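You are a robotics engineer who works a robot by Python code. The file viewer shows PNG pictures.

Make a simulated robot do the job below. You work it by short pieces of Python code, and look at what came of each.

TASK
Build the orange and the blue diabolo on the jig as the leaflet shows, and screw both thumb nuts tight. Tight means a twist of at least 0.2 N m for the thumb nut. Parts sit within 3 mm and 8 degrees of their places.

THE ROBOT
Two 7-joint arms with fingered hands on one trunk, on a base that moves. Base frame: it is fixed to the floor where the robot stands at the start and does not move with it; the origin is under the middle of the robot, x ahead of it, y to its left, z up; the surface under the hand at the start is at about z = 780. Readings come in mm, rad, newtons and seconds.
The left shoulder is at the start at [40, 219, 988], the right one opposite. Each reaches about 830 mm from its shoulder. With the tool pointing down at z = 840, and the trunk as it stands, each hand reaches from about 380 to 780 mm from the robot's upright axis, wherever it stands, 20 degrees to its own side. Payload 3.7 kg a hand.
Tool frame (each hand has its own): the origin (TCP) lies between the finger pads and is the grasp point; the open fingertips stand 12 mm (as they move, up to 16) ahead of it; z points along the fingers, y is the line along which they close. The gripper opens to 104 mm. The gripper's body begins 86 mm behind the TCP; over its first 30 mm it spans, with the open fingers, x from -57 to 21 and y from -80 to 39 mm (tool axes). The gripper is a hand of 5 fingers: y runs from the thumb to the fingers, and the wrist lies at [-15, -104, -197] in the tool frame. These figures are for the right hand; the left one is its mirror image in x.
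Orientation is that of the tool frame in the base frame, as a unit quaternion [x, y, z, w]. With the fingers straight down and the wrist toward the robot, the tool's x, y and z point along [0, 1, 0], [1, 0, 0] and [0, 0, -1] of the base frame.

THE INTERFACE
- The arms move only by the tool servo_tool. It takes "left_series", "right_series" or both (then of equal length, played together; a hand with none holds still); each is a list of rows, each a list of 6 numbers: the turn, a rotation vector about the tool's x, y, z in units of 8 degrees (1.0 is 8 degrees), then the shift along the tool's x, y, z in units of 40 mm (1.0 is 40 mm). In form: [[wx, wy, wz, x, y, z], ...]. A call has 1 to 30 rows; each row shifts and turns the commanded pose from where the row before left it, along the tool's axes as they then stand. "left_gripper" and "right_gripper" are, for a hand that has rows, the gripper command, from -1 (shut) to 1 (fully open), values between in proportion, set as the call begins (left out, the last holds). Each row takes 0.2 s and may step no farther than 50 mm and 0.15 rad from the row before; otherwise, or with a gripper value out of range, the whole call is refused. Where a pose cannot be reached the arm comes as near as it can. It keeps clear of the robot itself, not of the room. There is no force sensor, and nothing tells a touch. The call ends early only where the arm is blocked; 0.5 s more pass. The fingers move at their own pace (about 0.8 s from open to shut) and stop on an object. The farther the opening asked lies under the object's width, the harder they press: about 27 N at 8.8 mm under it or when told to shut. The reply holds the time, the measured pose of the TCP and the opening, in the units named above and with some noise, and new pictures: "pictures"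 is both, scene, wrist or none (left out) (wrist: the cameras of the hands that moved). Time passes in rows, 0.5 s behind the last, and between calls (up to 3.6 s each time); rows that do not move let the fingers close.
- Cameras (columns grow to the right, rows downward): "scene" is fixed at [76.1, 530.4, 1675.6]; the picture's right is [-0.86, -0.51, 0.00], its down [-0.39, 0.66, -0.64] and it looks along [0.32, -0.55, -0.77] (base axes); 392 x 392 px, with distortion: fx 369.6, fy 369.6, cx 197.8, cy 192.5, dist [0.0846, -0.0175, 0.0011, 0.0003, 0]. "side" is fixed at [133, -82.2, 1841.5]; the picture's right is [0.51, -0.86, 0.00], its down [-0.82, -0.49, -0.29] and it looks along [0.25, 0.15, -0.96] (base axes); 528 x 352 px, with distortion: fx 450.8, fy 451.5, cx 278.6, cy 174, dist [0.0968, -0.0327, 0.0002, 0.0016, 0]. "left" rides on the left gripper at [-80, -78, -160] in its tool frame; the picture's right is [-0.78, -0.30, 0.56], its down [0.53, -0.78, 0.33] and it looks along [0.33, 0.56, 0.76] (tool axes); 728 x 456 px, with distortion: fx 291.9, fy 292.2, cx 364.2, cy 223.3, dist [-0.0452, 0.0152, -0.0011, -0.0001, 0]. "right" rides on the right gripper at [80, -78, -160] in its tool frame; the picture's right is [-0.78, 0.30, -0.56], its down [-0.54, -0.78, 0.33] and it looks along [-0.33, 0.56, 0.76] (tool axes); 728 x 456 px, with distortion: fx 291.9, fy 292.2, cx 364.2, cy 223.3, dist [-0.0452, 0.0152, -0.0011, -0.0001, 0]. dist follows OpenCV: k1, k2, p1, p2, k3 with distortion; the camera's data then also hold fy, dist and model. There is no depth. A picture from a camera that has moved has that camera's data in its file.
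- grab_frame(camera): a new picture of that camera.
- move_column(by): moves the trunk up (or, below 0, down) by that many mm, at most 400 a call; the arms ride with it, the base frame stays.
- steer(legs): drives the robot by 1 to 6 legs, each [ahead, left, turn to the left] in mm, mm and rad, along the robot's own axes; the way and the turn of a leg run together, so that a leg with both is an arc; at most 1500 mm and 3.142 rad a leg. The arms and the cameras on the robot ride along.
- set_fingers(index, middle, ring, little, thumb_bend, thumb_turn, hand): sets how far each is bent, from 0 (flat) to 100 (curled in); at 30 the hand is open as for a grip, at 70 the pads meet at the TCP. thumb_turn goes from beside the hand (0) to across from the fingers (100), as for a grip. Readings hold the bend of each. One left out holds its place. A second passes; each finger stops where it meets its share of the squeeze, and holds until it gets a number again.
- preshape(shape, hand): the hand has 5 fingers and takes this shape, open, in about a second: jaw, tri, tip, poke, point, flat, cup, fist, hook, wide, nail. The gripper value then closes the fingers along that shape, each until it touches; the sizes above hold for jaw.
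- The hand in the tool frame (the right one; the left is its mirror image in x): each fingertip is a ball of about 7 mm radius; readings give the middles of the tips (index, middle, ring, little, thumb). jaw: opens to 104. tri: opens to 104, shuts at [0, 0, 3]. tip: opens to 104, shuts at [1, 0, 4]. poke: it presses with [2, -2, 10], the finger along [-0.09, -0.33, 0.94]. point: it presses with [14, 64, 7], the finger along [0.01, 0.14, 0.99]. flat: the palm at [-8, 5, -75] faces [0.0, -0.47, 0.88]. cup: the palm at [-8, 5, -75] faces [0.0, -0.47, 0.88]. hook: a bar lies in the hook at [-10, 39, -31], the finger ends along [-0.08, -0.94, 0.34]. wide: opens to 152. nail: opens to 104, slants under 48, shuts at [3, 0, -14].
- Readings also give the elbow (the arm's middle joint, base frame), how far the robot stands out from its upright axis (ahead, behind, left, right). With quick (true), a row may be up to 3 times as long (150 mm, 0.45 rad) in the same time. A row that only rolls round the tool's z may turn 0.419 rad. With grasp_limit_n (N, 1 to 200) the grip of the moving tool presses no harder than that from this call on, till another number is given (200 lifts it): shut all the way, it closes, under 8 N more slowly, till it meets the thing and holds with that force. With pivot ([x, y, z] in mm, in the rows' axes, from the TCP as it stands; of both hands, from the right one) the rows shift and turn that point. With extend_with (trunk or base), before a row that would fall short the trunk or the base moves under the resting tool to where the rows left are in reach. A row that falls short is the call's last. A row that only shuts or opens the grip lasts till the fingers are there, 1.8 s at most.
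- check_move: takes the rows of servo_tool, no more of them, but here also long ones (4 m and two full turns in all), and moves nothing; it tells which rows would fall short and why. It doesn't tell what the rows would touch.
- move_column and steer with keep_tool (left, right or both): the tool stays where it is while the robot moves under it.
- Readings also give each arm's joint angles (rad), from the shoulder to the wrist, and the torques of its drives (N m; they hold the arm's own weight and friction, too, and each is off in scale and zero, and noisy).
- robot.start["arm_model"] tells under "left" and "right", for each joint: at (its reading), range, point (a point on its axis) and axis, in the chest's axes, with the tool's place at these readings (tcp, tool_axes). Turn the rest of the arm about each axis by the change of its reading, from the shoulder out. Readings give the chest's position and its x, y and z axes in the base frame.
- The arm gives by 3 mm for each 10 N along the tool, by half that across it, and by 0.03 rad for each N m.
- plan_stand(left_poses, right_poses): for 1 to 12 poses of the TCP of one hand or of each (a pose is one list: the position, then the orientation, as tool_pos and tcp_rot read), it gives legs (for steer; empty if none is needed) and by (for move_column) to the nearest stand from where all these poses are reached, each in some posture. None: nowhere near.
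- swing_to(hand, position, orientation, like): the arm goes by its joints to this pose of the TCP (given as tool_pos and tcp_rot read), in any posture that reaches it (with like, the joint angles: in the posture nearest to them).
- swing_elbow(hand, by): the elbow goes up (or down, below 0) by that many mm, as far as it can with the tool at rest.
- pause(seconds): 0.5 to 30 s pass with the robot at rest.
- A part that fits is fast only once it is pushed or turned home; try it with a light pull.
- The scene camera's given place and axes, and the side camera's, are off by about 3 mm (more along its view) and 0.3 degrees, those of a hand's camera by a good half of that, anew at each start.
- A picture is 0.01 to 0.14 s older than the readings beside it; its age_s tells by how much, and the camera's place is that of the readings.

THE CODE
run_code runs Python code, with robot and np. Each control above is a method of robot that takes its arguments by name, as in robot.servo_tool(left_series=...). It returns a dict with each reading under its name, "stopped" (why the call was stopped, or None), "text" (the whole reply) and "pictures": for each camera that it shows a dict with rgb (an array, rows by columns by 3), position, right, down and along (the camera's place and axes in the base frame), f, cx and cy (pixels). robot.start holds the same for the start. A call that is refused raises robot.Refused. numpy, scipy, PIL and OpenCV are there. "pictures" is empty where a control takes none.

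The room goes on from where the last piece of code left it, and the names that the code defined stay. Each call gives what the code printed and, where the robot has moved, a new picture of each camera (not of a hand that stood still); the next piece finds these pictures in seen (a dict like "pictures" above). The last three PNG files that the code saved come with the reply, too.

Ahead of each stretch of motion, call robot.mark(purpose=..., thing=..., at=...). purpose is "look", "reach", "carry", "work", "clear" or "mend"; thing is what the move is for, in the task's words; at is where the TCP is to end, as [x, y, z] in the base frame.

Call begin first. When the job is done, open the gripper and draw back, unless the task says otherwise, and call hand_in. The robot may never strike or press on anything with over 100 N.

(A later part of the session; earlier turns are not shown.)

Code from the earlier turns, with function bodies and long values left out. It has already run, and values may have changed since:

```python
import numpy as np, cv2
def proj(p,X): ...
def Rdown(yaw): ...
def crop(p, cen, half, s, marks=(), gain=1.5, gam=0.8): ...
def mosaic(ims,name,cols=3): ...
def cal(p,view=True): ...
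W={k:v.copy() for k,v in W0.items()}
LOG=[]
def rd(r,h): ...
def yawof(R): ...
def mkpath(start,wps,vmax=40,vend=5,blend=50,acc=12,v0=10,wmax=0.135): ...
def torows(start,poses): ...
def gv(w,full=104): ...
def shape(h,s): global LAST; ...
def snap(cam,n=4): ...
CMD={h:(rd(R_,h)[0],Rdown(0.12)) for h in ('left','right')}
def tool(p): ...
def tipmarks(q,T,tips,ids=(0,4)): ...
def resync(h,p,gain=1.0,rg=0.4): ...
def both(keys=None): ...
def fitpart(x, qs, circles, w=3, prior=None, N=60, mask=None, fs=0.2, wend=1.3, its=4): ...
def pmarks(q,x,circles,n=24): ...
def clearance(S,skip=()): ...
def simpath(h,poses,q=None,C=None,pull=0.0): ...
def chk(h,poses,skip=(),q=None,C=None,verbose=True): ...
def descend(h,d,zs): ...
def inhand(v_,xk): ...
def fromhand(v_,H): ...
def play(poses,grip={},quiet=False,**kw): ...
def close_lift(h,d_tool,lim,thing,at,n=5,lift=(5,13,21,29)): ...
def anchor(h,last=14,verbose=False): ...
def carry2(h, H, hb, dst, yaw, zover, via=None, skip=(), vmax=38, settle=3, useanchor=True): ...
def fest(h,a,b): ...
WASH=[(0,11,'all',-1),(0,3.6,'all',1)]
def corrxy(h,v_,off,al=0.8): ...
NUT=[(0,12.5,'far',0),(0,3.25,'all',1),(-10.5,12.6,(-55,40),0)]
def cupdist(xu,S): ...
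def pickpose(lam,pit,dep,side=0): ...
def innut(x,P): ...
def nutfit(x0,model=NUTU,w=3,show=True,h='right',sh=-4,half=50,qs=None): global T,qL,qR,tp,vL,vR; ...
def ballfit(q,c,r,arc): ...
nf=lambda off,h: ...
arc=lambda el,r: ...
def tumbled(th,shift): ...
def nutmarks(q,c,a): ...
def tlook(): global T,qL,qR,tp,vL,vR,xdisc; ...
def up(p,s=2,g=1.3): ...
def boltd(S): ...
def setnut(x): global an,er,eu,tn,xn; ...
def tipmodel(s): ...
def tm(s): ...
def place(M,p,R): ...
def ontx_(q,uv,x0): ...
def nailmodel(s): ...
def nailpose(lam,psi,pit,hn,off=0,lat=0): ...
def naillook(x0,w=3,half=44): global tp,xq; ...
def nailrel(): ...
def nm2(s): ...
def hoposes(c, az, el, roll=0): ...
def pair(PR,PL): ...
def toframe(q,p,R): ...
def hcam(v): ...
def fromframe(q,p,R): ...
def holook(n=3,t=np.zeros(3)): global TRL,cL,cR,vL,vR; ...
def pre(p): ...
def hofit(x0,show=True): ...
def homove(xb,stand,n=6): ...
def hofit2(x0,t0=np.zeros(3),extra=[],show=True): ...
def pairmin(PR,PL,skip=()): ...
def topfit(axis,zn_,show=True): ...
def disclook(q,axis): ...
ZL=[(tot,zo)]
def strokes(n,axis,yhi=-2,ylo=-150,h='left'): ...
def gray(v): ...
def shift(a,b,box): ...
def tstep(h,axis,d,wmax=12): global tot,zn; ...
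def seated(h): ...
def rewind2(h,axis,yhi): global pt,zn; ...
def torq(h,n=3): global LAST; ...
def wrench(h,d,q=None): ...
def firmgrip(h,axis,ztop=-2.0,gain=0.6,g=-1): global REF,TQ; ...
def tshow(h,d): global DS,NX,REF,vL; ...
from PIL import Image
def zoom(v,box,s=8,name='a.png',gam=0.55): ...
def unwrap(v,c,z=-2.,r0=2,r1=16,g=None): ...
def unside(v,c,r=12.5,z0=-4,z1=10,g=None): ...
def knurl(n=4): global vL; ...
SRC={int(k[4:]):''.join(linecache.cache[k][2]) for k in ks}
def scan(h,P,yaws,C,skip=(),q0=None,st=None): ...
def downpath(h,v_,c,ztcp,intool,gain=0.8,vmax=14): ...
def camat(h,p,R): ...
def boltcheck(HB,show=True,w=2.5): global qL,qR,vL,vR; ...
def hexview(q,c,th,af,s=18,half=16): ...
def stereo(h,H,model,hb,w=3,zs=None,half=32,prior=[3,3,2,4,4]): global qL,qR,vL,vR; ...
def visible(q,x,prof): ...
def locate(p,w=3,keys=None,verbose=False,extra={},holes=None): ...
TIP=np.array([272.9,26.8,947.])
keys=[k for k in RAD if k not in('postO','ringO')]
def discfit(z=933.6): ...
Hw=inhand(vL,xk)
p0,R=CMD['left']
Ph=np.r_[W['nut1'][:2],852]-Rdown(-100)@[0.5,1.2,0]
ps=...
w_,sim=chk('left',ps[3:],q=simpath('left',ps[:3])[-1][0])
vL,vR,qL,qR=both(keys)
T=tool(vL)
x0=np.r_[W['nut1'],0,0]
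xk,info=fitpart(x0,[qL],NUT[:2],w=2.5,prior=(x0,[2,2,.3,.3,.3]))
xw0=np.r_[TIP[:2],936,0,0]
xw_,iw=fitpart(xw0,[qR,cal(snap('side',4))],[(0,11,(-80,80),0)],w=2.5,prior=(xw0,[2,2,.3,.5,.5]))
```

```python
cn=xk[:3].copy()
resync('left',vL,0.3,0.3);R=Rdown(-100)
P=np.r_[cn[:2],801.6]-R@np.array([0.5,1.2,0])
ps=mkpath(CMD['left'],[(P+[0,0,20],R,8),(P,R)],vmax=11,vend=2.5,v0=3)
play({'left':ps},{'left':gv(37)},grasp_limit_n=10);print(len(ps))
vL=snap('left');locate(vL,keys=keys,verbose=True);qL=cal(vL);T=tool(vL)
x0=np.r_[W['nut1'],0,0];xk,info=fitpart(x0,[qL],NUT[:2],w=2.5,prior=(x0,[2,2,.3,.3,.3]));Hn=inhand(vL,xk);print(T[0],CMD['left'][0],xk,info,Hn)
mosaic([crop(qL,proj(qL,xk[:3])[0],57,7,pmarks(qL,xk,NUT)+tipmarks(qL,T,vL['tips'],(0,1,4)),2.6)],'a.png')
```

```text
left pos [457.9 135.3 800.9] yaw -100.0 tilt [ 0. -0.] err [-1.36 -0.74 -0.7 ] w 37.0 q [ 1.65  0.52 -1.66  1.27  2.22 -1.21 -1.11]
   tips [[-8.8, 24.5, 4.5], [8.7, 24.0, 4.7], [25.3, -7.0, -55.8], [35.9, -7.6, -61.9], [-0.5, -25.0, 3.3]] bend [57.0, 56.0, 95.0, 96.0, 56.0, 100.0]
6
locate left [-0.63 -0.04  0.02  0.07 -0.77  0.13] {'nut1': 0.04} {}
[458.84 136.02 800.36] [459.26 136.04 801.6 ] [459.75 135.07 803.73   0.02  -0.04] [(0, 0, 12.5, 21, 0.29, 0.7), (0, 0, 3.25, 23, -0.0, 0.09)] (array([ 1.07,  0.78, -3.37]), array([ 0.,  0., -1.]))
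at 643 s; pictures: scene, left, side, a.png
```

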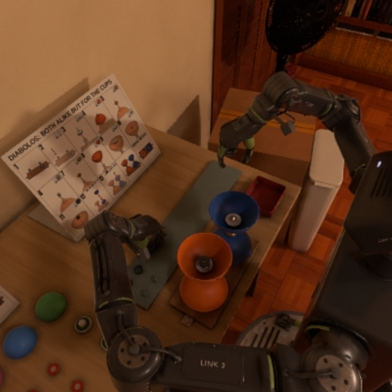

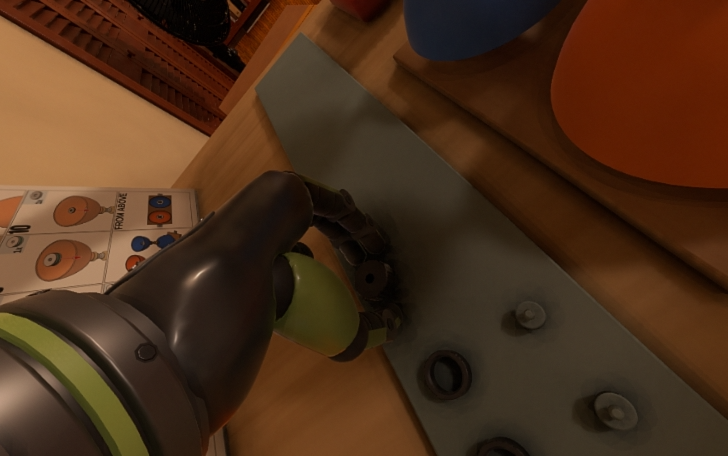

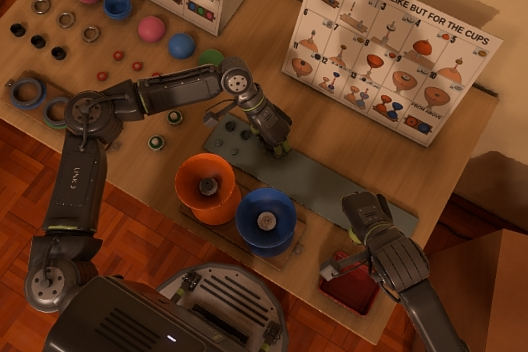

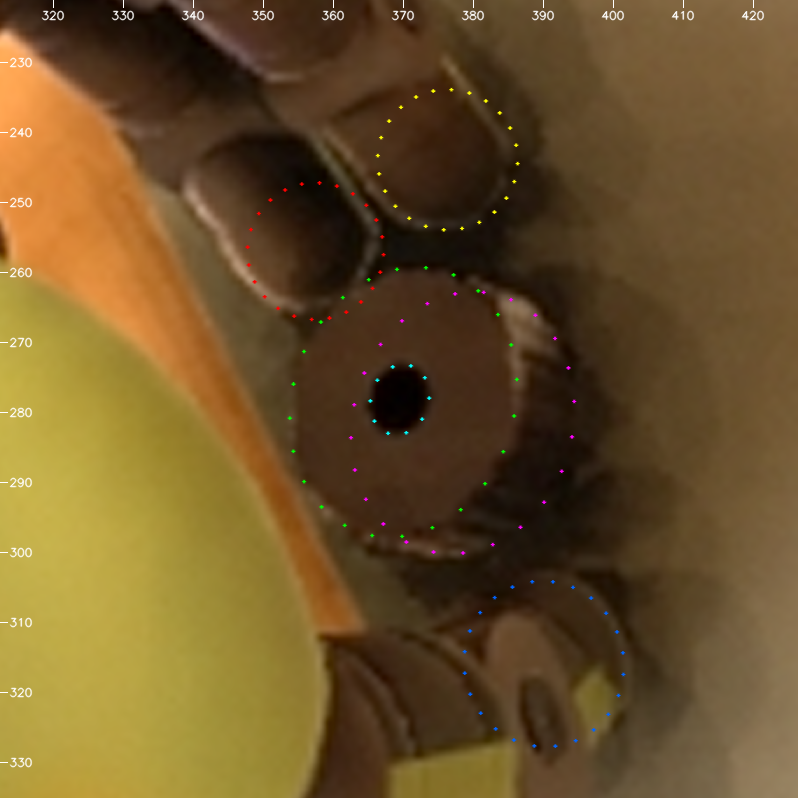

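```python
HOLES=[]
vg=close_lift('left',[0.2,-0.1,0],8,'thumb nut onto the blue bolt',[273,27,954],n=3,lift=(3,10,20,30))
vL,vR,qL,qR=both(keys);T=tool(vL)
x0=fromhand(vL,(np.array([0.5,1.3,-2.6]),np.array([0,0,-1.])));xk,info=fitpart(x0,[qL],NUT,w=3,prior=(x0,[2,2,.5,4,4]));Hn=inhand(vL,xk);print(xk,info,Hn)
mosaic([crop(qL,proj(qL,xk[:3])[0],45,9,pmarks(qL,xk,NUT),2.6)],'a.png')
prev=None;acc=0
for l in LOG:
    if 205<l['time_s']<300:
        y=yawof(rd(l,'left')[1])
        print(round(l['time_s']),round(y),l['left_width'],round(l['left_tool_pos'][2],1),end=' | ')
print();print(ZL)
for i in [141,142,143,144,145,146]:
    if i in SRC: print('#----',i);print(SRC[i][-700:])
```

```text
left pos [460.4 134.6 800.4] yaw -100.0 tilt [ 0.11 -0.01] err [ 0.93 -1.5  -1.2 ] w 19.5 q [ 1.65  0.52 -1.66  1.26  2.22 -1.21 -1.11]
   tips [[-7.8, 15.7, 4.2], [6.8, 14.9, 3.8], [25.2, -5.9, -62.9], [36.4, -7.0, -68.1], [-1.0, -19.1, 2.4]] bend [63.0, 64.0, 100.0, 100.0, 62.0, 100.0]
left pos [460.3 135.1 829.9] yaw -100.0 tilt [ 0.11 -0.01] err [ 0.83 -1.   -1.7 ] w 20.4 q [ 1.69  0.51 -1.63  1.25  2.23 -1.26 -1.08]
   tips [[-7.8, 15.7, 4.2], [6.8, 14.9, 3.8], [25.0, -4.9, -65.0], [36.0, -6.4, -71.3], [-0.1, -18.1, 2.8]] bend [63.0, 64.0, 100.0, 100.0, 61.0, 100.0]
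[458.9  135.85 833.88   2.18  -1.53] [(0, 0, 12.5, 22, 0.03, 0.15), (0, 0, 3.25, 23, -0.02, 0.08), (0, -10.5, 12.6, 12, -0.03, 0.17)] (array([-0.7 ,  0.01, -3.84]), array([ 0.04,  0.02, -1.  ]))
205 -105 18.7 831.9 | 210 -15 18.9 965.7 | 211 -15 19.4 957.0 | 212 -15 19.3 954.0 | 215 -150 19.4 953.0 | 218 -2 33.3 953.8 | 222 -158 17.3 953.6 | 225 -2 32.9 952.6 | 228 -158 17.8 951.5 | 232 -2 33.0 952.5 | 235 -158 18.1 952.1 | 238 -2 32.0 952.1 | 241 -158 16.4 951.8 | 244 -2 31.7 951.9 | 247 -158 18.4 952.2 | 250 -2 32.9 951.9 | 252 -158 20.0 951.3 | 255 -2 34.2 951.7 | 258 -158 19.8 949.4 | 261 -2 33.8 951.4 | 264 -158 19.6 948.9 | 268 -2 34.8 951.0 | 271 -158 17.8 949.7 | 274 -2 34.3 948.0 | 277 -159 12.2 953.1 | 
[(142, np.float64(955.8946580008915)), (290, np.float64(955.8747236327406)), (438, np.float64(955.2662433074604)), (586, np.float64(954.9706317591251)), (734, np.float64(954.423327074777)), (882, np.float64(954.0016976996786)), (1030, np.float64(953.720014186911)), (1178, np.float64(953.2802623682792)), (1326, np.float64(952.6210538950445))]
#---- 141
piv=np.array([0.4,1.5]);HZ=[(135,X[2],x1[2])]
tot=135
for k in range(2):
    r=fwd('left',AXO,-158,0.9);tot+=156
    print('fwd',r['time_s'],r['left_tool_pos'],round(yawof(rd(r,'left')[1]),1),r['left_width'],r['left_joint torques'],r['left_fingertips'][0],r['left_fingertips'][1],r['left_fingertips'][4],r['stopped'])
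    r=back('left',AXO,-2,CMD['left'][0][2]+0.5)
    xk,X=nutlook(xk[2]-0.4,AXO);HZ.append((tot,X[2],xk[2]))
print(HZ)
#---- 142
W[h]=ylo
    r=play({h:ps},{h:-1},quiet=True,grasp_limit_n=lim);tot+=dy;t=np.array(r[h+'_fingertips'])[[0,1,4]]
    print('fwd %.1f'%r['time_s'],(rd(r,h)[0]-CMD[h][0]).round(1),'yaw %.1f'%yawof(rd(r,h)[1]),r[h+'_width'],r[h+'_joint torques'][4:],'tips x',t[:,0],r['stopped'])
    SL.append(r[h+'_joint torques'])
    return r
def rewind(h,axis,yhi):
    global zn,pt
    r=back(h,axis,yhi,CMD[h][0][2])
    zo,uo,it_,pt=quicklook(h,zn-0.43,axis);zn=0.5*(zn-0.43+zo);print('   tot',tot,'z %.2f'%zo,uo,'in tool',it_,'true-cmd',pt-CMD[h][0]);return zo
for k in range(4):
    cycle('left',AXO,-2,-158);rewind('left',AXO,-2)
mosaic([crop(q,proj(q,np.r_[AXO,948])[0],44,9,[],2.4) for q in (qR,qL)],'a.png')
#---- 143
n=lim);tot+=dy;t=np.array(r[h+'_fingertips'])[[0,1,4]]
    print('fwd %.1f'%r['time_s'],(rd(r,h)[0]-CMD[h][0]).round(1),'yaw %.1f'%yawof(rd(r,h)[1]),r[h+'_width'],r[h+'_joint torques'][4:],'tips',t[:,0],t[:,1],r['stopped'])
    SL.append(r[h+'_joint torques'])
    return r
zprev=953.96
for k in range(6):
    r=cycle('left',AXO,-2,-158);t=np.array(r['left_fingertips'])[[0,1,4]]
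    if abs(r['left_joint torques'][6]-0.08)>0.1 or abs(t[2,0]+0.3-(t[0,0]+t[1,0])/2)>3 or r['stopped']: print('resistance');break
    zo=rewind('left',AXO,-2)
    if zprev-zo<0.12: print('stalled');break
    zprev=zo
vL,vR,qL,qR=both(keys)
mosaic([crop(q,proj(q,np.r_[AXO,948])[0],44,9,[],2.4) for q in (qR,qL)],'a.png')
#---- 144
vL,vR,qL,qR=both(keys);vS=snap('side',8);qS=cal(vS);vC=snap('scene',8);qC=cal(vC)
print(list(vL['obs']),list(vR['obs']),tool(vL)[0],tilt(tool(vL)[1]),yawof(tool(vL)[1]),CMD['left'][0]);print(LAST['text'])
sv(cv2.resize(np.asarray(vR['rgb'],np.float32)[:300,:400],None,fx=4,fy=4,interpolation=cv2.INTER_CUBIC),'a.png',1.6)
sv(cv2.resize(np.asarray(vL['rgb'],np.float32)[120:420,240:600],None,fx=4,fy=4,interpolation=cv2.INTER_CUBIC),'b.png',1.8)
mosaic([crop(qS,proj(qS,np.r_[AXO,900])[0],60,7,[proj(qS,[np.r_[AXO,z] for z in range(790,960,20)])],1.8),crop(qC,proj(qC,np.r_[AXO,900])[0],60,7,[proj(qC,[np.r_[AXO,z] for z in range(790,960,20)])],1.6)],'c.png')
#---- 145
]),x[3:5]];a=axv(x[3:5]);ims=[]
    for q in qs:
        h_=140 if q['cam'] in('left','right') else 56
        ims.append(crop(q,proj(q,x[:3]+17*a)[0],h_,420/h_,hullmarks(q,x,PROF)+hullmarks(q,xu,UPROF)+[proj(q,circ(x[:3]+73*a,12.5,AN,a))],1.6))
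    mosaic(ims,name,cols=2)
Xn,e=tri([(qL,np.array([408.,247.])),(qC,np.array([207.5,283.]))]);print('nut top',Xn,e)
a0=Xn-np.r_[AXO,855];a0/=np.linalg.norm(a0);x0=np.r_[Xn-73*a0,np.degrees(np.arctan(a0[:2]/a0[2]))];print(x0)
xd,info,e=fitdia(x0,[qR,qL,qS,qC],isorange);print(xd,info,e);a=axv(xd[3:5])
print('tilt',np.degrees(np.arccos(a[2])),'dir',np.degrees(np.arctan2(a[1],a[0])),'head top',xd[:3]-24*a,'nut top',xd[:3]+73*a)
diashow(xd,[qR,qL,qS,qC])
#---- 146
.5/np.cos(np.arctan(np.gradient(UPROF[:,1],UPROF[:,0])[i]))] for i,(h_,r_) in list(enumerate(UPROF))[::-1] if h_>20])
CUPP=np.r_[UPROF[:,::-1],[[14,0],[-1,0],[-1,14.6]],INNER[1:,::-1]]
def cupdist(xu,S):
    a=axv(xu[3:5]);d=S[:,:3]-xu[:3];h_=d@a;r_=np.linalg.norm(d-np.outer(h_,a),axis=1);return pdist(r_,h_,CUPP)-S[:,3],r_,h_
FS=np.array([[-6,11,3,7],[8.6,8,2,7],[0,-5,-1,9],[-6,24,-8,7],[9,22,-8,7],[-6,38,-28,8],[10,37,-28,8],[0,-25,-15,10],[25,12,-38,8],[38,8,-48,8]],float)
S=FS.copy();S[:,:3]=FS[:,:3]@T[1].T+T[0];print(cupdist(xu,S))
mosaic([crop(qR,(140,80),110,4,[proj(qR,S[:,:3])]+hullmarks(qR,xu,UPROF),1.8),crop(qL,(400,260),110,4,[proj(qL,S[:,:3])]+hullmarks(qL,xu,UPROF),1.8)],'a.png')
at 646 s; pictures: scene, left, side, a.png
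```

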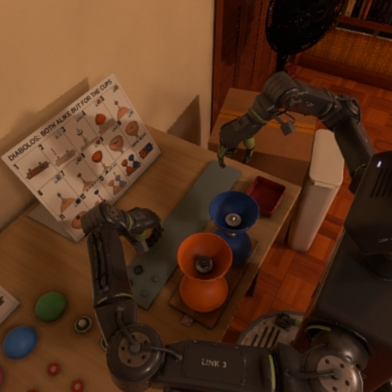

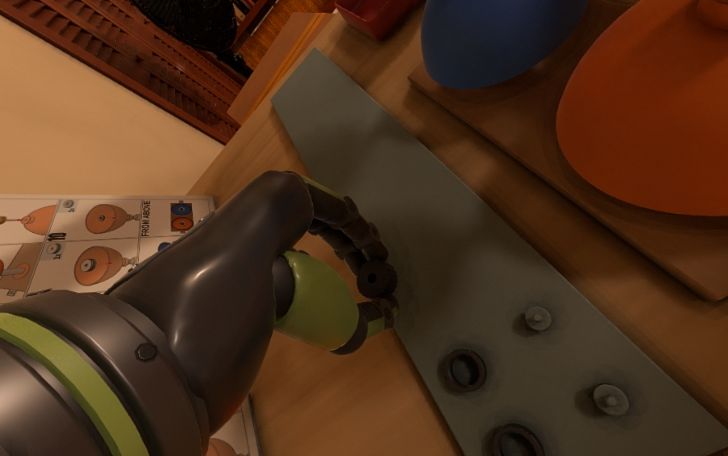

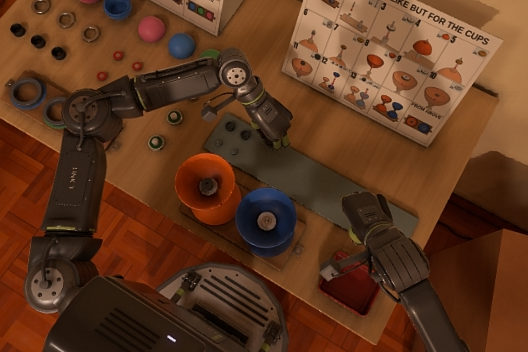

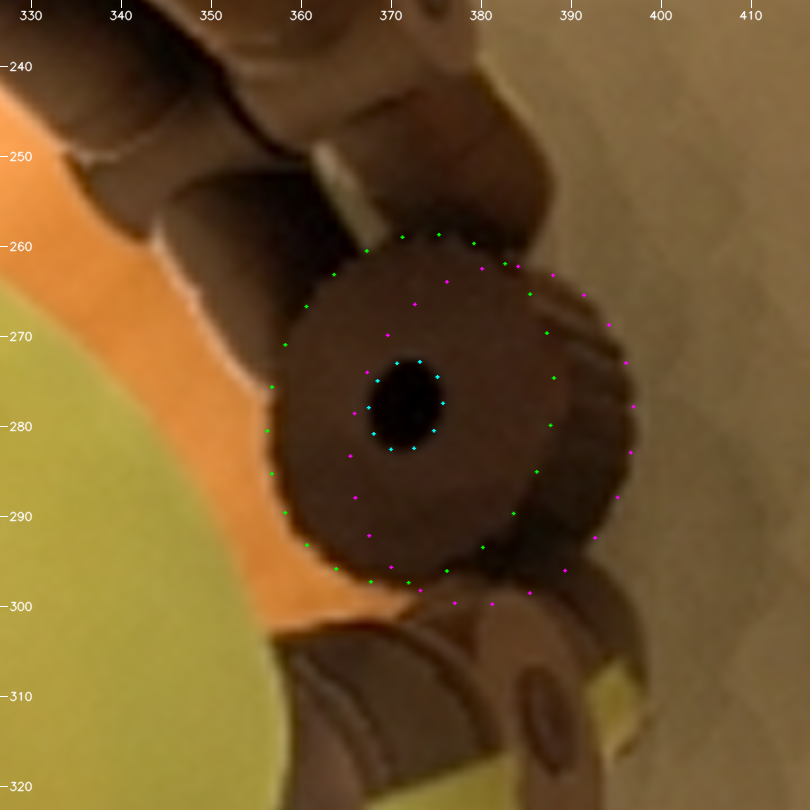

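```python
Hn=(np.array([-0.4,0.4,-3.3]),np.array([0,0,-1.]))
AXB=np.array([272.6,26.9]);TIP=np.r_[AXB,947]
p0=CMD['left'][0]
def nutcarry(yaw): return carry2('left',Hn,16,TIP+[0,0,5],yaw,1020,via=[(np.r_[p0[:2]+[0,-4],965],-95,60),(np.r_[385,62,1020],-55,55)],vmax=36,settle=2)
ps,w_=nutcarry(15);pe=ps[-1][0]-[0,0,14]
for ys in([20,25,30,35],[0,-20,-40,-60,-80,-100,-120,-140,-150,-160,-165,-170,-175]):
    base=ps[2::2]+[ps[-1]];rows=torows(CMD['left'],base+[(pe,Rdown(y)) for y in ys]);r=robot.check_move(left_series=rows);print(len(base),ys,r['text'][:400])
ql=simpath('left',ps)[-1][0]
for PR,yr in (((348,-118,968),45),((362,-150,972),43),((372,-160,975),44),((375,-170,975),42)):
    pr=mkpath(CMD['right'],[(np.array(PR,float),yr)]);sr=simpath('right',pr)[-1];q=camat('right',np.array(PR,float),Rdown(yr));o=[]
    for y in (25,15,5,-5,-60,-120,-160):
        S=simpath('left',mkpath(ps[-1],[(pe,y)]),q=ql)[-1];d=(np.linalg.norm(S[3][:,None,:3]-sr[3][None,:,:3],axis=2)-S[3][:,None,3]-sr[3][None,:,3]).min()
        o.append((y,round(d),round(S[2],2),round(clearance(S[3],('B',))[0][0])))
    print(PR,yr,'mg %.2f'%sr[2],proj(q,np.r_[AXB,955]).round(),q['position'].round(),o)
```

```text
left rows 24 ikerr 0.0 margin 0.23 {'arm': (-9,), 'B': (16, 23, 43), 'O': (41, 23, 41), 'table': (125, 0, 4)}
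12 [20, 25, 30, 35] every row is in reach
left fingertips at the last pose, as now bent (base frame): [[289.0, 30.0, 947.0], [279.0, 43.0, 947.0], [253.0, 46.0, 1016.0], [246.0, 54.0, 1022.0], [258.0, 17.0, 948.0]]
12 [0, -20, -40, -60, -80, -100, -120, -140, -150, -160, -165, -170, -175] every row is in reach
left fingertips at the last pose, as now bent (base frame): [[255.0, 34.0, 947.0], [257.0, 19.0, 947.0], [279.0, 3.0, 1016.0], [281.0, -7.0, 1022.0], [290.0, 30.0, 948.0]]
(348, -118, 968) 45 mg 0.14 [[174.  88.]] [ 236. -119. 1127.] [(25, -21, np.float64(0.31), 31), (15, -5, np.float64(0.32), 32), (5, 13, np.float64(0.35), 34), (-5, 33, np.float64(0.4), 39), (-60, 87, np.float64(0.42), 31), (-120, 73, np.float64(0.59), 31), (-160, 72, np.float64(0.23), 48)]
(362, -150, 972) 43 mg 0.06 [[124.  48.]] [ 250. -147. 1131.] [(25, 10, np.float64(0.31), 31), (15, 26, np.float64(0.32), 32), (5, 44, np.float64(0.35), 34), (-5, 64, np.float64(0.4), 39), (-60, 121, np.float64(0.42), 31), (-120, 108, np.float64(0.59), 31), (-160, 107, np.float64(0.23), 48)]
(372, -160, 975) 44 mg 0.00 [[106.  34.]] [ 260. -159. 1134.] [(25, 25, np.float64(0.31), 31), (15, 41, np.float64(0.32), 32), (5, 60, np.float64(0.35), 34), (-5, 80, np.float64(0.4), 39), (-60, 135, np.float64(0.42), 31), (-120, 122, np.float64(0.59), 31), (-160, 119, np.float64(0.23), 48)]
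(375, -170, 975) 42 mg 0.00 [[82. 22.]] [ 263. -165. 1134.] [(25, 32, np.float64(0.31), 31), (15, 48, np.float64(0.32), 32), (5, 66, np.float64(0.35), 34), (-5, 86, np.float64(0.4), 39), (-60, 146, np.float64(0.42), 31), (-120, 132, np.float64(0.59), 31), (-160, 130, np.float64(0.23), 48)]
at 646 s; pictures: scene, side
```

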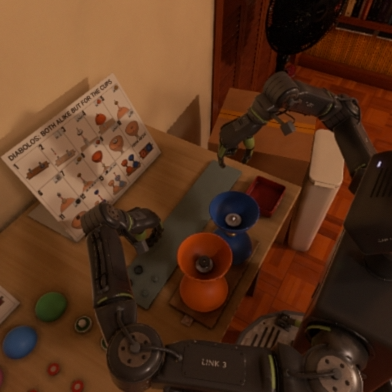

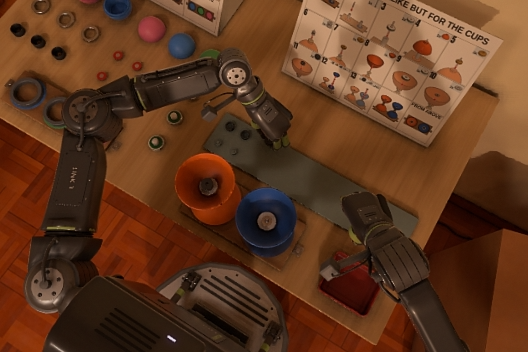

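```python
ps,w_=nutcarry(2)
CMD['right']=anchor('right')
pr=mkpath(CMD['right'],[([354,-133,972],44)],vmax=8);pr=[CMD['right']]*6+pr;pr=pr+[pr[-1]]*(len(ps)-len(pr))
for p,R in ps: print(p.round(), round(float(np.linalg.norm(p[:2]-TIP[:2]))),round(yawof(R)),end=' | ')
d,st=pairmin(pr,ps,skip=('B',));assert d>22 and st<.15
play({'left':ps,'right':pr})
xk,b=stereo('left',Hn,NUT,16,w=3,half=45,prior=[2,2,1.5,3,3]);print(vL['hull'],vR['hull']);xd_=discfit()
xw0=np.r_[TIP[:2],936,0,0];xw_,iw=fitpart(xw0,[qR,qL],[(0,11,(-70,70),0)],w=2.5,prior=(xw0,[2,2,.5,.5,.5]));print('washer',xw_,iw)
Image.fromarray(zoom(vR,(20,0,300,200),4,None)).save('b.png')
```

```text
left rows 22 ikerr 0.0 margin 0.26 {'B': (16, 21, 43), 'arm': (16,), 'O': (44, 21, 41), 'table': (125, 0, 4)}
[460. 135. 847.] 216 -99 | [460. 134. 874.] 216 -98 | [460. 133. 909.] 215 -97 | [456. 130. 944.] 210 -94 | [445. 118. 973.] 195 -87 | [431. 105. 986.] 177 -80 | [417.  92. 996.] 158 -72 | [ 403.   79. 1007.] 140 -65 | [ 388.   68. 1014.] 123 -57 | [ 374.   59. 1019.] 106 -49 | [ 359.   54. 1020.] 90 -42 | [ 344.   49. 1020.] 75 -34 | [ 329.   45. 1020.] 59 -27 | [ 314.   40. 1020.] 43 -19 | [ 299.   35. 1020.] 27 -11 | [ 284.   31. 1020.] 12 -4 | [ 273.   28. 1007.] 1 1 | [272.  27. 986.] 1 2 | [272.  27. 973.] 1 2 | [272.  27. 967.] 1 2 | [272.  27. 966.] 1 2 | [272.  27. 965.] 1 2 | rows 22 arms 31 R 112 table L 44 O margins 0.11 0.26 ik 0.0 steps [0.01 0.13]
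left pos [270.9  25.5 965. ] yaw 1.9 tilt [0.16 0.  ] err [-1.29 -1.79  0.3 ] w 19.3 q [ 2.59  0.18 -1.81  2.04  1.83 -1.29  1.81]
   tips [[-8.9, 16.3, 4.7], [8.7, 14.4, 4.0], [24.9, -5.0, -65.9], [36.0, -6.4, -71.3], [0.3, -17.9, 2.5]] bend [63.0, 64.0, 100.0, 100.0, 62.0, 100.0]
right pos [ 353.7 -132.8  973.8] yaw 43.8 tilt [-0.21  0.09] err [-0.3  0.2  1.8] w 41.9 q [ 1.59  1.   -0.93  1.98 -1.44  1.54 -2.89]
   tips [[-0.7, 28.7, 3.8], [-9.6, -3.3, -47.4], [-24.7, -6.8, -55.6], [-36.8, -7.9, -61.5], [-0.4, -30.3, 4.0]] bend [53.0, 93.0, 95.0, 96.0, 55.0, 100.0]
[] [] tcp [271.62  25.51 964.65] cmd [272.19  27.29 964.7 ]
[271.53  24.64 968.71   0.44   1.47] [(0, 0, 12.5, 21, -0.02, 0.19), (0, 0, 3.25, 23, -0.0, 0.1), (0, -10.5, 12.6, 14, -0.14, 0.19), (1, 0, 12.5, 22, 0.07, 0.3), (1, 0, 3.25, 23, 0.02, 0.1), (1, -10.5, 12.6, 13, -0.2, 0.41)] 
bottom [271.4   24.22 952.72] tip [272.6  26.9 947. ] off [-1.2  -2.68  5.72]
in hand (array([-0.84, -0.11, -4.06]), array([ 0.03,  0.01, -1.  ]))
{'Olow': 30, 'Oup': 23, 'Blow': 41, 'Bup': 42} {'Blow': 49, 'Bup': 30}
disc [272.97  26.65 933.99  -1.71  -0.  ] [(0, 0, 18.9, 33, -0.03, 0.41), (1, 0, 18.9, 30, 0.06, 0.21)]
washer [273.18  27.67 933.62   0.03  -0.05] [(0, 0, 11, 17, -0.09, 0.2), (1, 0, 11, 16, 0.01, 0.15)]
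at 651 s; pictures: scene, right, left, side, a.png, b.png
```

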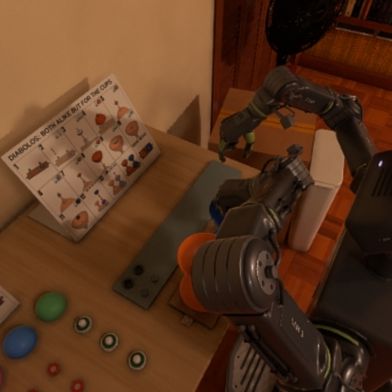

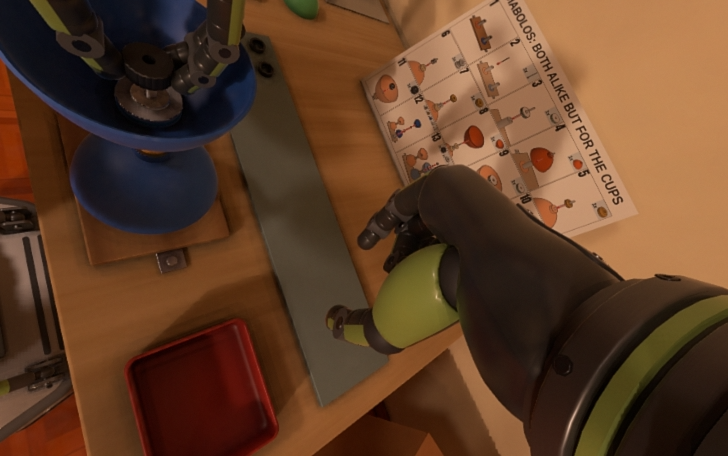

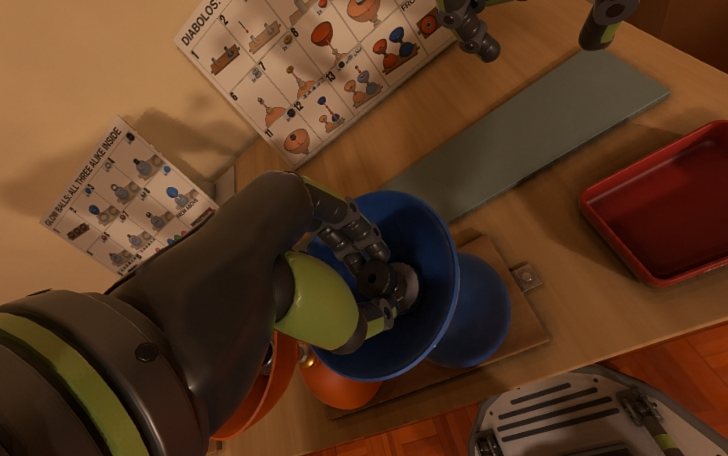

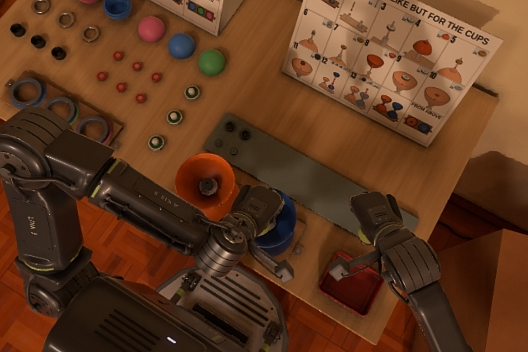

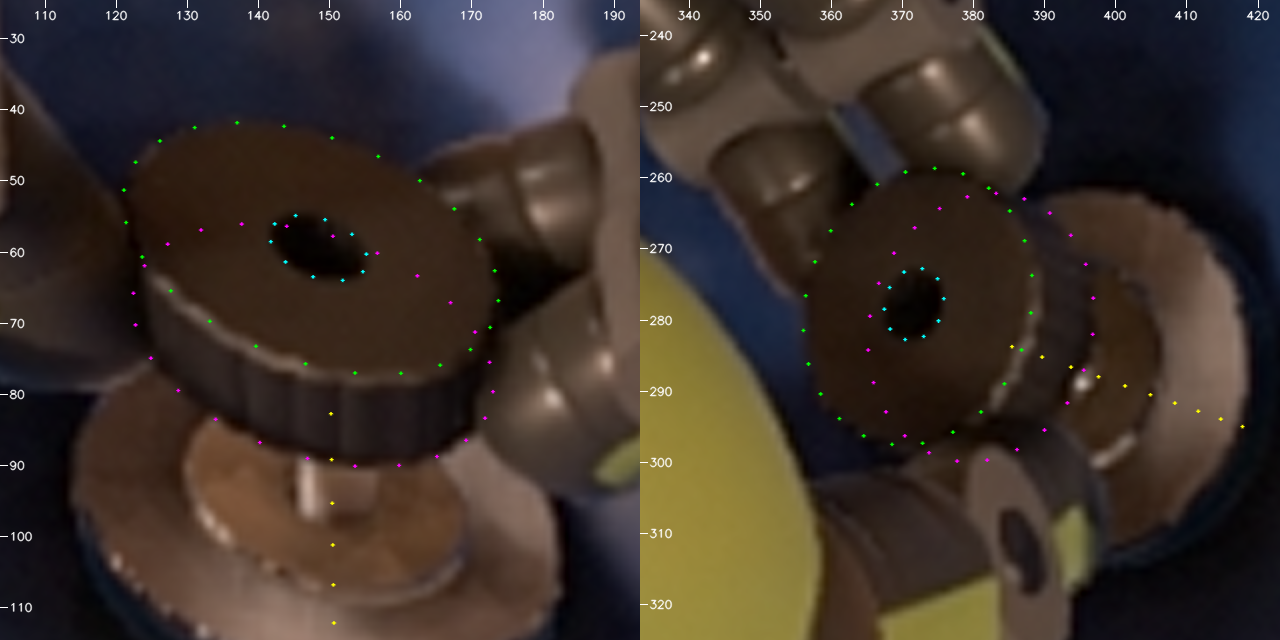

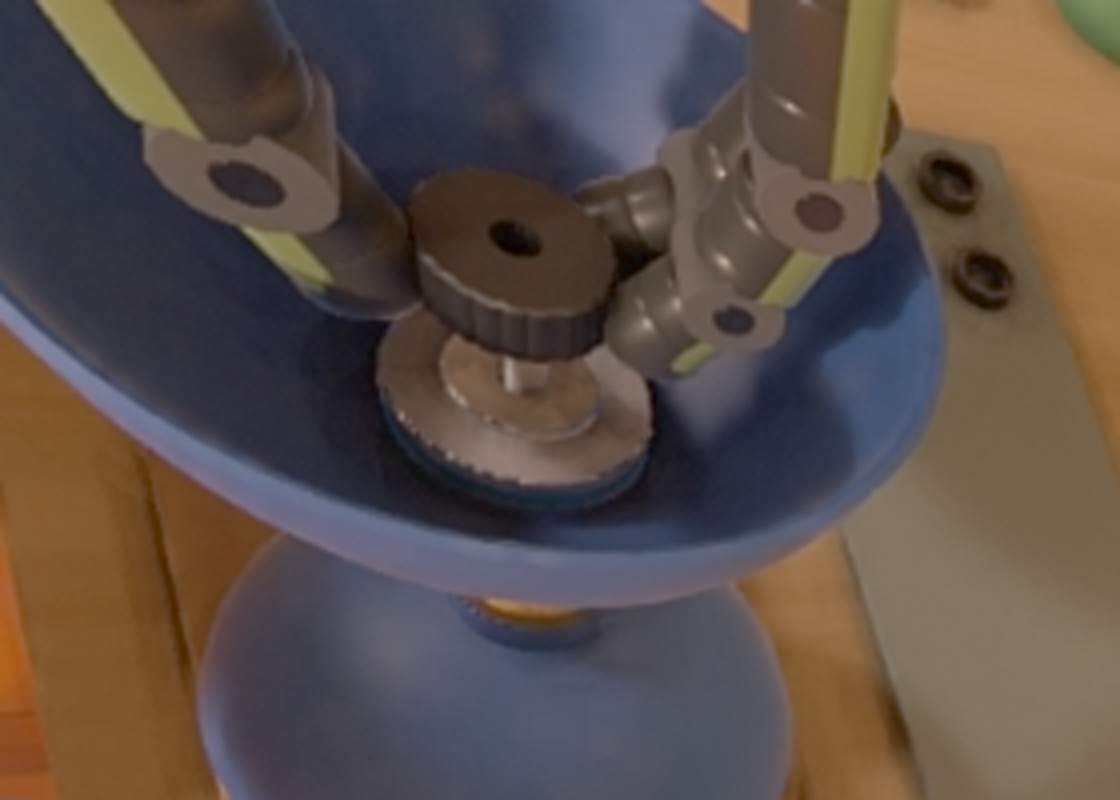

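```python
import inspect
def src(name):
    for i in range(len(SRC)-1,-1,-1):
        s=SRC[i] if not isinstance(SRC,dict) else None
        if s and ('def '+name+'(') in s:
            j=s.index('def '+name+'(')
            lines=s[j:].split('\n')
            out=[lines[0]]
            for l in lines[1:]:
                if l.startswith(' ') or l.strip()=='' : out.append(l)
                else: break
            return '\n'.join(out)
    return None
print(type(SRC),len(SRC))
for n in ['descend','corrxy','turnposes','cycle','rewind','rewind2','strokes','firmgrip','tstep','quicklook','nutlook','back','fwd']:
    try:
        print(src(n))
    except Exception as e:
        print(n,e)
```

```text
<class 'dict'> 259
None
None
None
None
None
None
None
None
None
None
None
None
None
at 651 s; pictures: none, as the robot has not moved
```

```python
ks=list(SRC.keys()); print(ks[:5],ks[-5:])
def src(name):
    best=None
    for k in ks:
        s=SRC[k]
        if not isinstance(s,str): s=''.join(s)
        if ('def '+name+'(') in s:
            j=s.index('def '+name+'(')
            lines=s[j:].split('\n')
            out=[lines[0]]
            for l in lines[1:]:
                if l.startswith(' ') or l.strip()=='' : out.append(l)
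                else: break
            best='\n'.join(out)
    return best
for n in ['descend','corrxy','turnposes','cycle','rewind','rewind2','strokes','firmgrip','tstep','quicklook','nutlook','back','fwd']:
    print(src(n))
```

```text
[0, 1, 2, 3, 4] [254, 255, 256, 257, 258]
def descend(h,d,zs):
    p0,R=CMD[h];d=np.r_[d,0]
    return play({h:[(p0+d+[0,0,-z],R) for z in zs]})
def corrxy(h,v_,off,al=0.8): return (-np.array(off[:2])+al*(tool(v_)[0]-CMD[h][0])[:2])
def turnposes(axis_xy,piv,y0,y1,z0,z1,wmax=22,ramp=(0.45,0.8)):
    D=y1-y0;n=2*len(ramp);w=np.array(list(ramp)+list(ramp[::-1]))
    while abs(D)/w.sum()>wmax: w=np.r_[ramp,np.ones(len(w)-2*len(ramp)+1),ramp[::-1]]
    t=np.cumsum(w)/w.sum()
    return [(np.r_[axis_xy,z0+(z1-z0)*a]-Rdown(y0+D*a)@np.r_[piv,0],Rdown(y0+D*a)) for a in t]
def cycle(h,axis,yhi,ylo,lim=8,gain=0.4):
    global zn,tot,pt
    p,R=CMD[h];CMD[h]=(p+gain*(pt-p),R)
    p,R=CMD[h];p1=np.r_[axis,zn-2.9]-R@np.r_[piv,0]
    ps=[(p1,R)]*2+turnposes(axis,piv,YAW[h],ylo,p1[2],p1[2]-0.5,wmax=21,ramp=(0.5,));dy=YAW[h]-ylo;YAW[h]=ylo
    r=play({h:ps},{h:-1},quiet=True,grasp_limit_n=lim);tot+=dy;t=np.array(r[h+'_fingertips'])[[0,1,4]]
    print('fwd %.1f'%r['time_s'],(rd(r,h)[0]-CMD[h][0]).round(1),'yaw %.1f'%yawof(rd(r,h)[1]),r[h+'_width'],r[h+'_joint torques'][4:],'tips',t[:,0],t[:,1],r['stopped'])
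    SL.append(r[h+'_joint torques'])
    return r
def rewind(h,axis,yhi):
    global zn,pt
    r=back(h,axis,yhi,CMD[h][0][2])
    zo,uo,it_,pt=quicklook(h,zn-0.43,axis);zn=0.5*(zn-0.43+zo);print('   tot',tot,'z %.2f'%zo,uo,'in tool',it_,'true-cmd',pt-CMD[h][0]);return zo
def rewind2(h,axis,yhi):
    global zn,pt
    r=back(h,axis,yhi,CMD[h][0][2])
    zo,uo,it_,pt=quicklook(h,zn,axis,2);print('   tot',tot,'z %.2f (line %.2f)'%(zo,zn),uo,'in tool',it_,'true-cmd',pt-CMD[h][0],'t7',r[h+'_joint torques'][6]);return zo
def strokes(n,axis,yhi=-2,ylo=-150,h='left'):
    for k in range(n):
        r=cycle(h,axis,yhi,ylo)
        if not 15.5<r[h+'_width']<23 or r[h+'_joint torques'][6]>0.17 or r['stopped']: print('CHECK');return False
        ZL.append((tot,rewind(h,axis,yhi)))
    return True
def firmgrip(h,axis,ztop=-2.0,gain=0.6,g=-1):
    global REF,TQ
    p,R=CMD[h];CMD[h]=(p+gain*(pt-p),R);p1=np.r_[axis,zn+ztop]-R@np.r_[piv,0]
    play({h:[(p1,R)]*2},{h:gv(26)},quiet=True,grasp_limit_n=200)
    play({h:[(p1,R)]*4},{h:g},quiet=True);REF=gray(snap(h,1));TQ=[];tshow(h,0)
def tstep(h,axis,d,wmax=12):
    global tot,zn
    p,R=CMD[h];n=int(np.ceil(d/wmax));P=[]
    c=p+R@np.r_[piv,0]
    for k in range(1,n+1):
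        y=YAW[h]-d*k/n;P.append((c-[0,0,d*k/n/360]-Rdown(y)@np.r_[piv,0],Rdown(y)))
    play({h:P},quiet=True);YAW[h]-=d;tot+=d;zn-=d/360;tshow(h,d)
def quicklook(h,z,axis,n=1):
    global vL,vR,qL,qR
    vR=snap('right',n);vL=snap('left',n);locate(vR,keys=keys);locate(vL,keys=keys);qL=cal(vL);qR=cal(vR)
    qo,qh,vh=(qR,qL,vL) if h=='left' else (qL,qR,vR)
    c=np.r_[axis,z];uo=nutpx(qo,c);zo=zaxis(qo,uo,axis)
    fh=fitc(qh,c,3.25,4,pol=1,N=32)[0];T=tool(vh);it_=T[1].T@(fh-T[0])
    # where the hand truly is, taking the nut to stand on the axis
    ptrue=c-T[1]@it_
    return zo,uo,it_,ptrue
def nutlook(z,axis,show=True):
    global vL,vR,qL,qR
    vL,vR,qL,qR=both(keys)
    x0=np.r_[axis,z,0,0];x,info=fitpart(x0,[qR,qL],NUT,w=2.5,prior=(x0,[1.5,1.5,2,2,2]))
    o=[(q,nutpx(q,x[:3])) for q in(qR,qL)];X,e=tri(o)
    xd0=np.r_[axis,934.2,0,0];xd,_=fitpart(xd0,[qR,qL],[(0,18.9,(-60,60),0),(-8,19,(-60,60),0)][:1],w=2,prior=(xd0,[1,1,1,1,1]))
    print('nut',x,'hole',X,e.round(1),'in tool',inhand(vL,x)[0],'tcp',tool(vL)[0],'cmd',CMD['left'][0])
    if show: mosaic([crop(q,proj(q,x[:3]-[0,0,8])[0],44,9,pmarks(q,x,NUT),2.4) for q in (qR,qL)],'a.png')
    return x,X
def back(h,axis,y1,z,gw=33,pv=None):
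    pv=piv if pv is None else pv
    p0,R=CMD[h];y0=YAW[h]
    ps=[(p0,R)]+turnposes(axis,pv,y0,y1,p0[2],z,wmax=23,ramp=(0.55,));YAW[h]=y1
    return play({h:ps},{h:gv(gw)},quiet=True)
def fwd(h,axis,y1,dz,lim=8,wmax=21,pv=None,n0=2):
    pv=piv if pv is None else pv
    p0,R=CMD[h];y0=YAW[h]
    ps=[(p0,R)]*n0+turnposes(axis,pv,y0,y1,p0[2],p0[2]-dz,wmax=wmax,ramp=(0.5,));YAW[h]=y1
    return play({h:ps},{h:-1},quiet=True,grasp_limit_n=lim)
at 651 s; pictures: none, as the robot has not moved
```

```python
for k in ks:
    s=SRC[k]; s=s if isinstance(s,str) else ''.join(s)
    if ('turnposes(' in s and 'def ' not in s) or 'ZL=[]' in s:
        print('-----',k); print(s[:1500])
print(src('tshow')); print(src('stereo')); print(src('knurl'))
```

```text
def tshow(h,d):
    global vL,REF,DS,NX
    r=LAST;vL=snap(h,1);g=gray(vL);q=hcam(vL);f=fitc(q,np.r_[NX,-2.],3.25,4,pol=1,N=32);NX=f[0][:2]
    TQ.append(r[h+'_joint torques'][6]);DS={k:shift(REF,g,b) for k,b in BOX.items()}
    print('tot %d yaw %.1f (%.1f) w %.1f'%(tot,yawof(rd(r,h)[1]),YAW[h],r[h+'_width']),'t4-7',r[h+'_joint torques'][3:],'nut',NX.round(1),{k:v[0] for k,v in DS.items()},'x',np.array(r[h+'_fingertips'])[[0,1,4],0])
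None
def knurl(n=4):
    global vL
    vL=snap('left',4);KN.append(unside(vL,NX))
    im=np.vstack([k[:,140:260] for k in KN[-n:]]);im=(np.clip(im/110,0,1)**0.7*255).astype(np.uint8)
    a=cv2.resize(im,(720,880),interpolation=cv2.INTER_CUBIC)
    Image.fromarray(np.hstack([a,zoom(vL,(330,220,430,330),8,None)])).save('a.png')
at 651 s; pictures: none, as the robot has not moved
```

```python
import linecache,re
ks2=sorted([k for k in linecache.cache if re.fullmatch(r'code\d+',k)],key=lambda k:int(k[4:]))
SRC={int(k[4:]):''.join(linecache.cache[k][2]) for k in ks2}; ks=list(SRC)
Hn=inhand(vL,xk)
d=corrxy('left',vL,b-TIP,0.65);print(d,b,xk,Hn)
robot.mark(purpose='carry',thing='thumb nut onto the blue bolt',at=[273,28,954])
descend('left',d,[1,3,4.5,6,7]);fest('left',LOG[-2],LOG[-1])
xk,b=stereo('left',Hn,NUT,16,w=2.5,half=40,prior=[2,2,1.5,4,4])
```

```text
[0.83 1.52] [271.4   24.22 952.72] [271.53  24.64 968.71   0.44   1.47] (array([-0.84, -0.11, -4.06]), array([ 0.03,  0.01, -1.  ]))
left pos [272.   29.7 958.3] yaw 1.9 tilt [0.16 0.  ] err [-1.01  0.9   0.6 ] w 19.3 q [ 2.58  0.18 -1.82  2.06  1.81 -1.28  1.83]
   tips [[-8.9, 16.3, 4.7], [8.7, 14.4, 4.0], [24.9, -5.0, -65.9], [36.0, -6.4, -71.3], [0.3, -17.9, 2.5]] bend [63.0, 64.0, 100.0, 100.0, 62.0, 100.0]
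dtq [-0.32 -0.96 -0.07 -0.36 -0.02  0.03  0.04] F on tool [-1.21  2.08  1.81] Jz [ 0.3   0.21  0.18 -0.26 -0.1  -0.01  0.01] res [ 0.18 -0.46 -0.03 -0.21  0.09 -0.38 -0.03]
[] [] tcp [273.41  27.89 957.48] cmd [273.01  28.8  957.7 ]
[273.1   26.88 962.03   1.21   1.29] [(0, 0, 12.5, 22, -0.05, 0.28), (0, 0, 3.25, 22, 0.01, 0.11), (0, -10.5, 12.6, 13, -0.1, 0.31), (1, 0, 12.5, 22, 0.13, 0.3), (1, 0, 3.25, 23, 0.01, 0.11), (1, -10.5, 12.6, 5, -0.52, 0.52)] 
bottom [272.76  26.52 946.04] tip [272.6  26.9 947. ] off [ 0.16 -0.38 -0.96]
in hand (array([-0.97, -0.33, -4.55]), array([ 0.03,  0.03, -1.  ]))
at 652 s; pictures: scene, left, side, a.png
```

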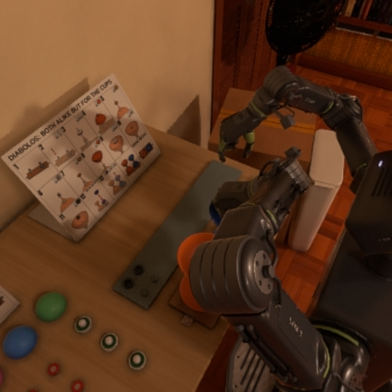

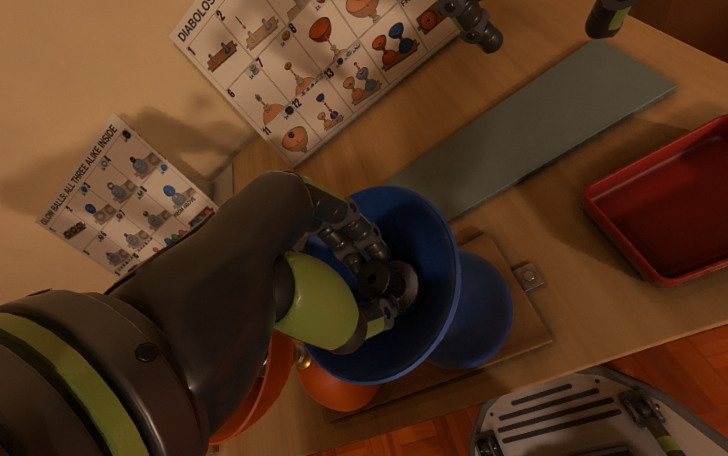

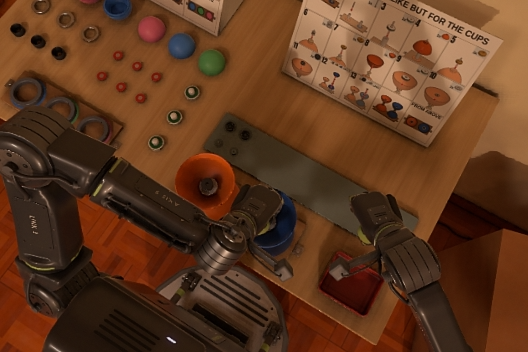

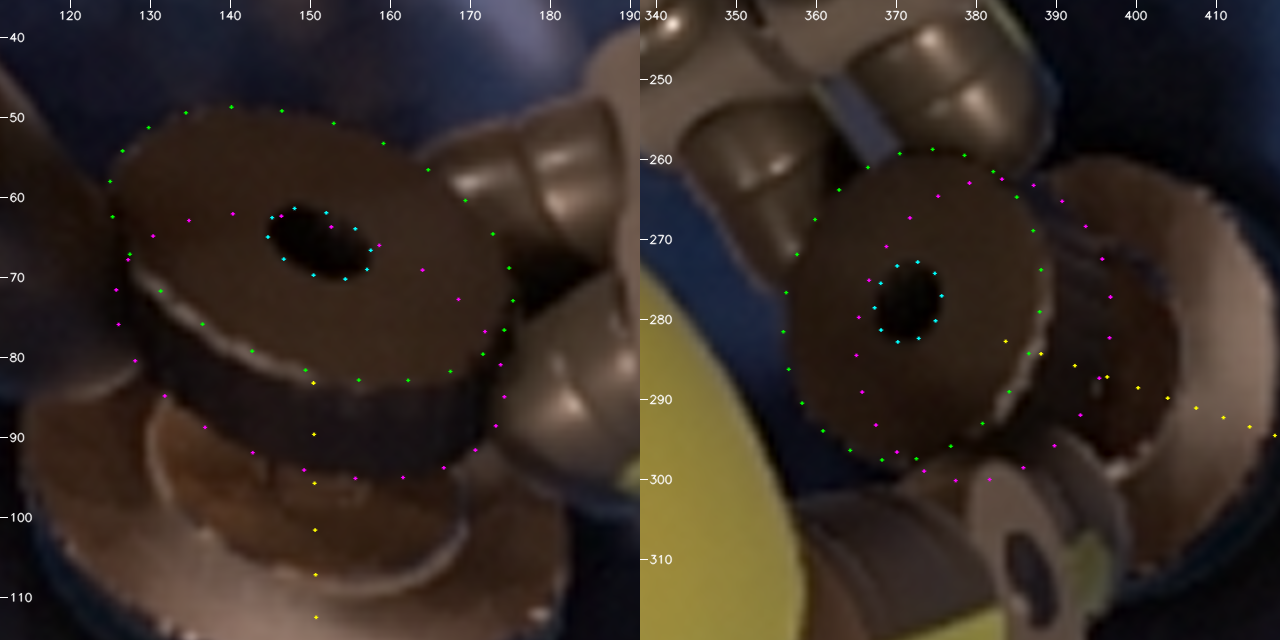

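```python
Hn=inhand(vL,xk)
descend('left',[-0.2,0.0],[1,2.5,4,5,5.7]);fest('left',LOG[-2],LOG[-1])
xk,b=stereo('left',Hn,NUT,16,w=2.5,half=40,prior=[2,2,1.5,4,4])
```

```text
left pos [272.6  29.3 953.4] yaw 1.9 tilt [0.16 0.  ] err [-0.21  0.5   1.4 ] w 19.0 q [ 2.57  0.17 -1.82  2.07  1.8  -1.27  1.84]
   tips [[-8.9, 16.3, 4.7], [8.7, 14.4, 4.0], [24.9, -5.0, -65.9], [36.0, -6.4, -71.3], [0.3, -17.9, 2.5]] bend [63.0, 64.0, 100.0, 100.0, 62.0, 100.0]
dtq [-0.24 -0.28 -0.41  0.83  0.08  0.03 -0.02] F on tool [ 0.69 -0.91  1.3 ] Jz [ 0.3   0.21  0.18 -0.26 -0.1  -0.02  0.01] res [ 0.17 -0.03 -0.07  0.18 -0.2   0.17  0.03]
[] [] tcp [273.11  27.05 952.53] cmd [272.81  28.8  952.  ]
[271.94  24.99 959.17  -0.1    2.68] [(0, 0, 12.5, 21, -0.11, 0.21), (0, 0, 3.25, 23, -0.03, 0.15), (0, -10.5, 12.6, 10, 0.52, 0.59), (1, 0, 12.5, 20, 0.21, 0.21), (1, 0, 3.25, 23, 0.1, 0.18), (1, -10.5, 12.6, 12, 0.0, 0.31)] 
bottom [271.96  24.24 943.19] tip [272.6  26.9 947. ] off [-0.64 -2.66 -3.81]
in hand (array([-1.94, -1.2 , -6.68]), array([ 0.06,  0.01, -1.  ]))
at 654 s; pictures: scene, left, side, a.png
```

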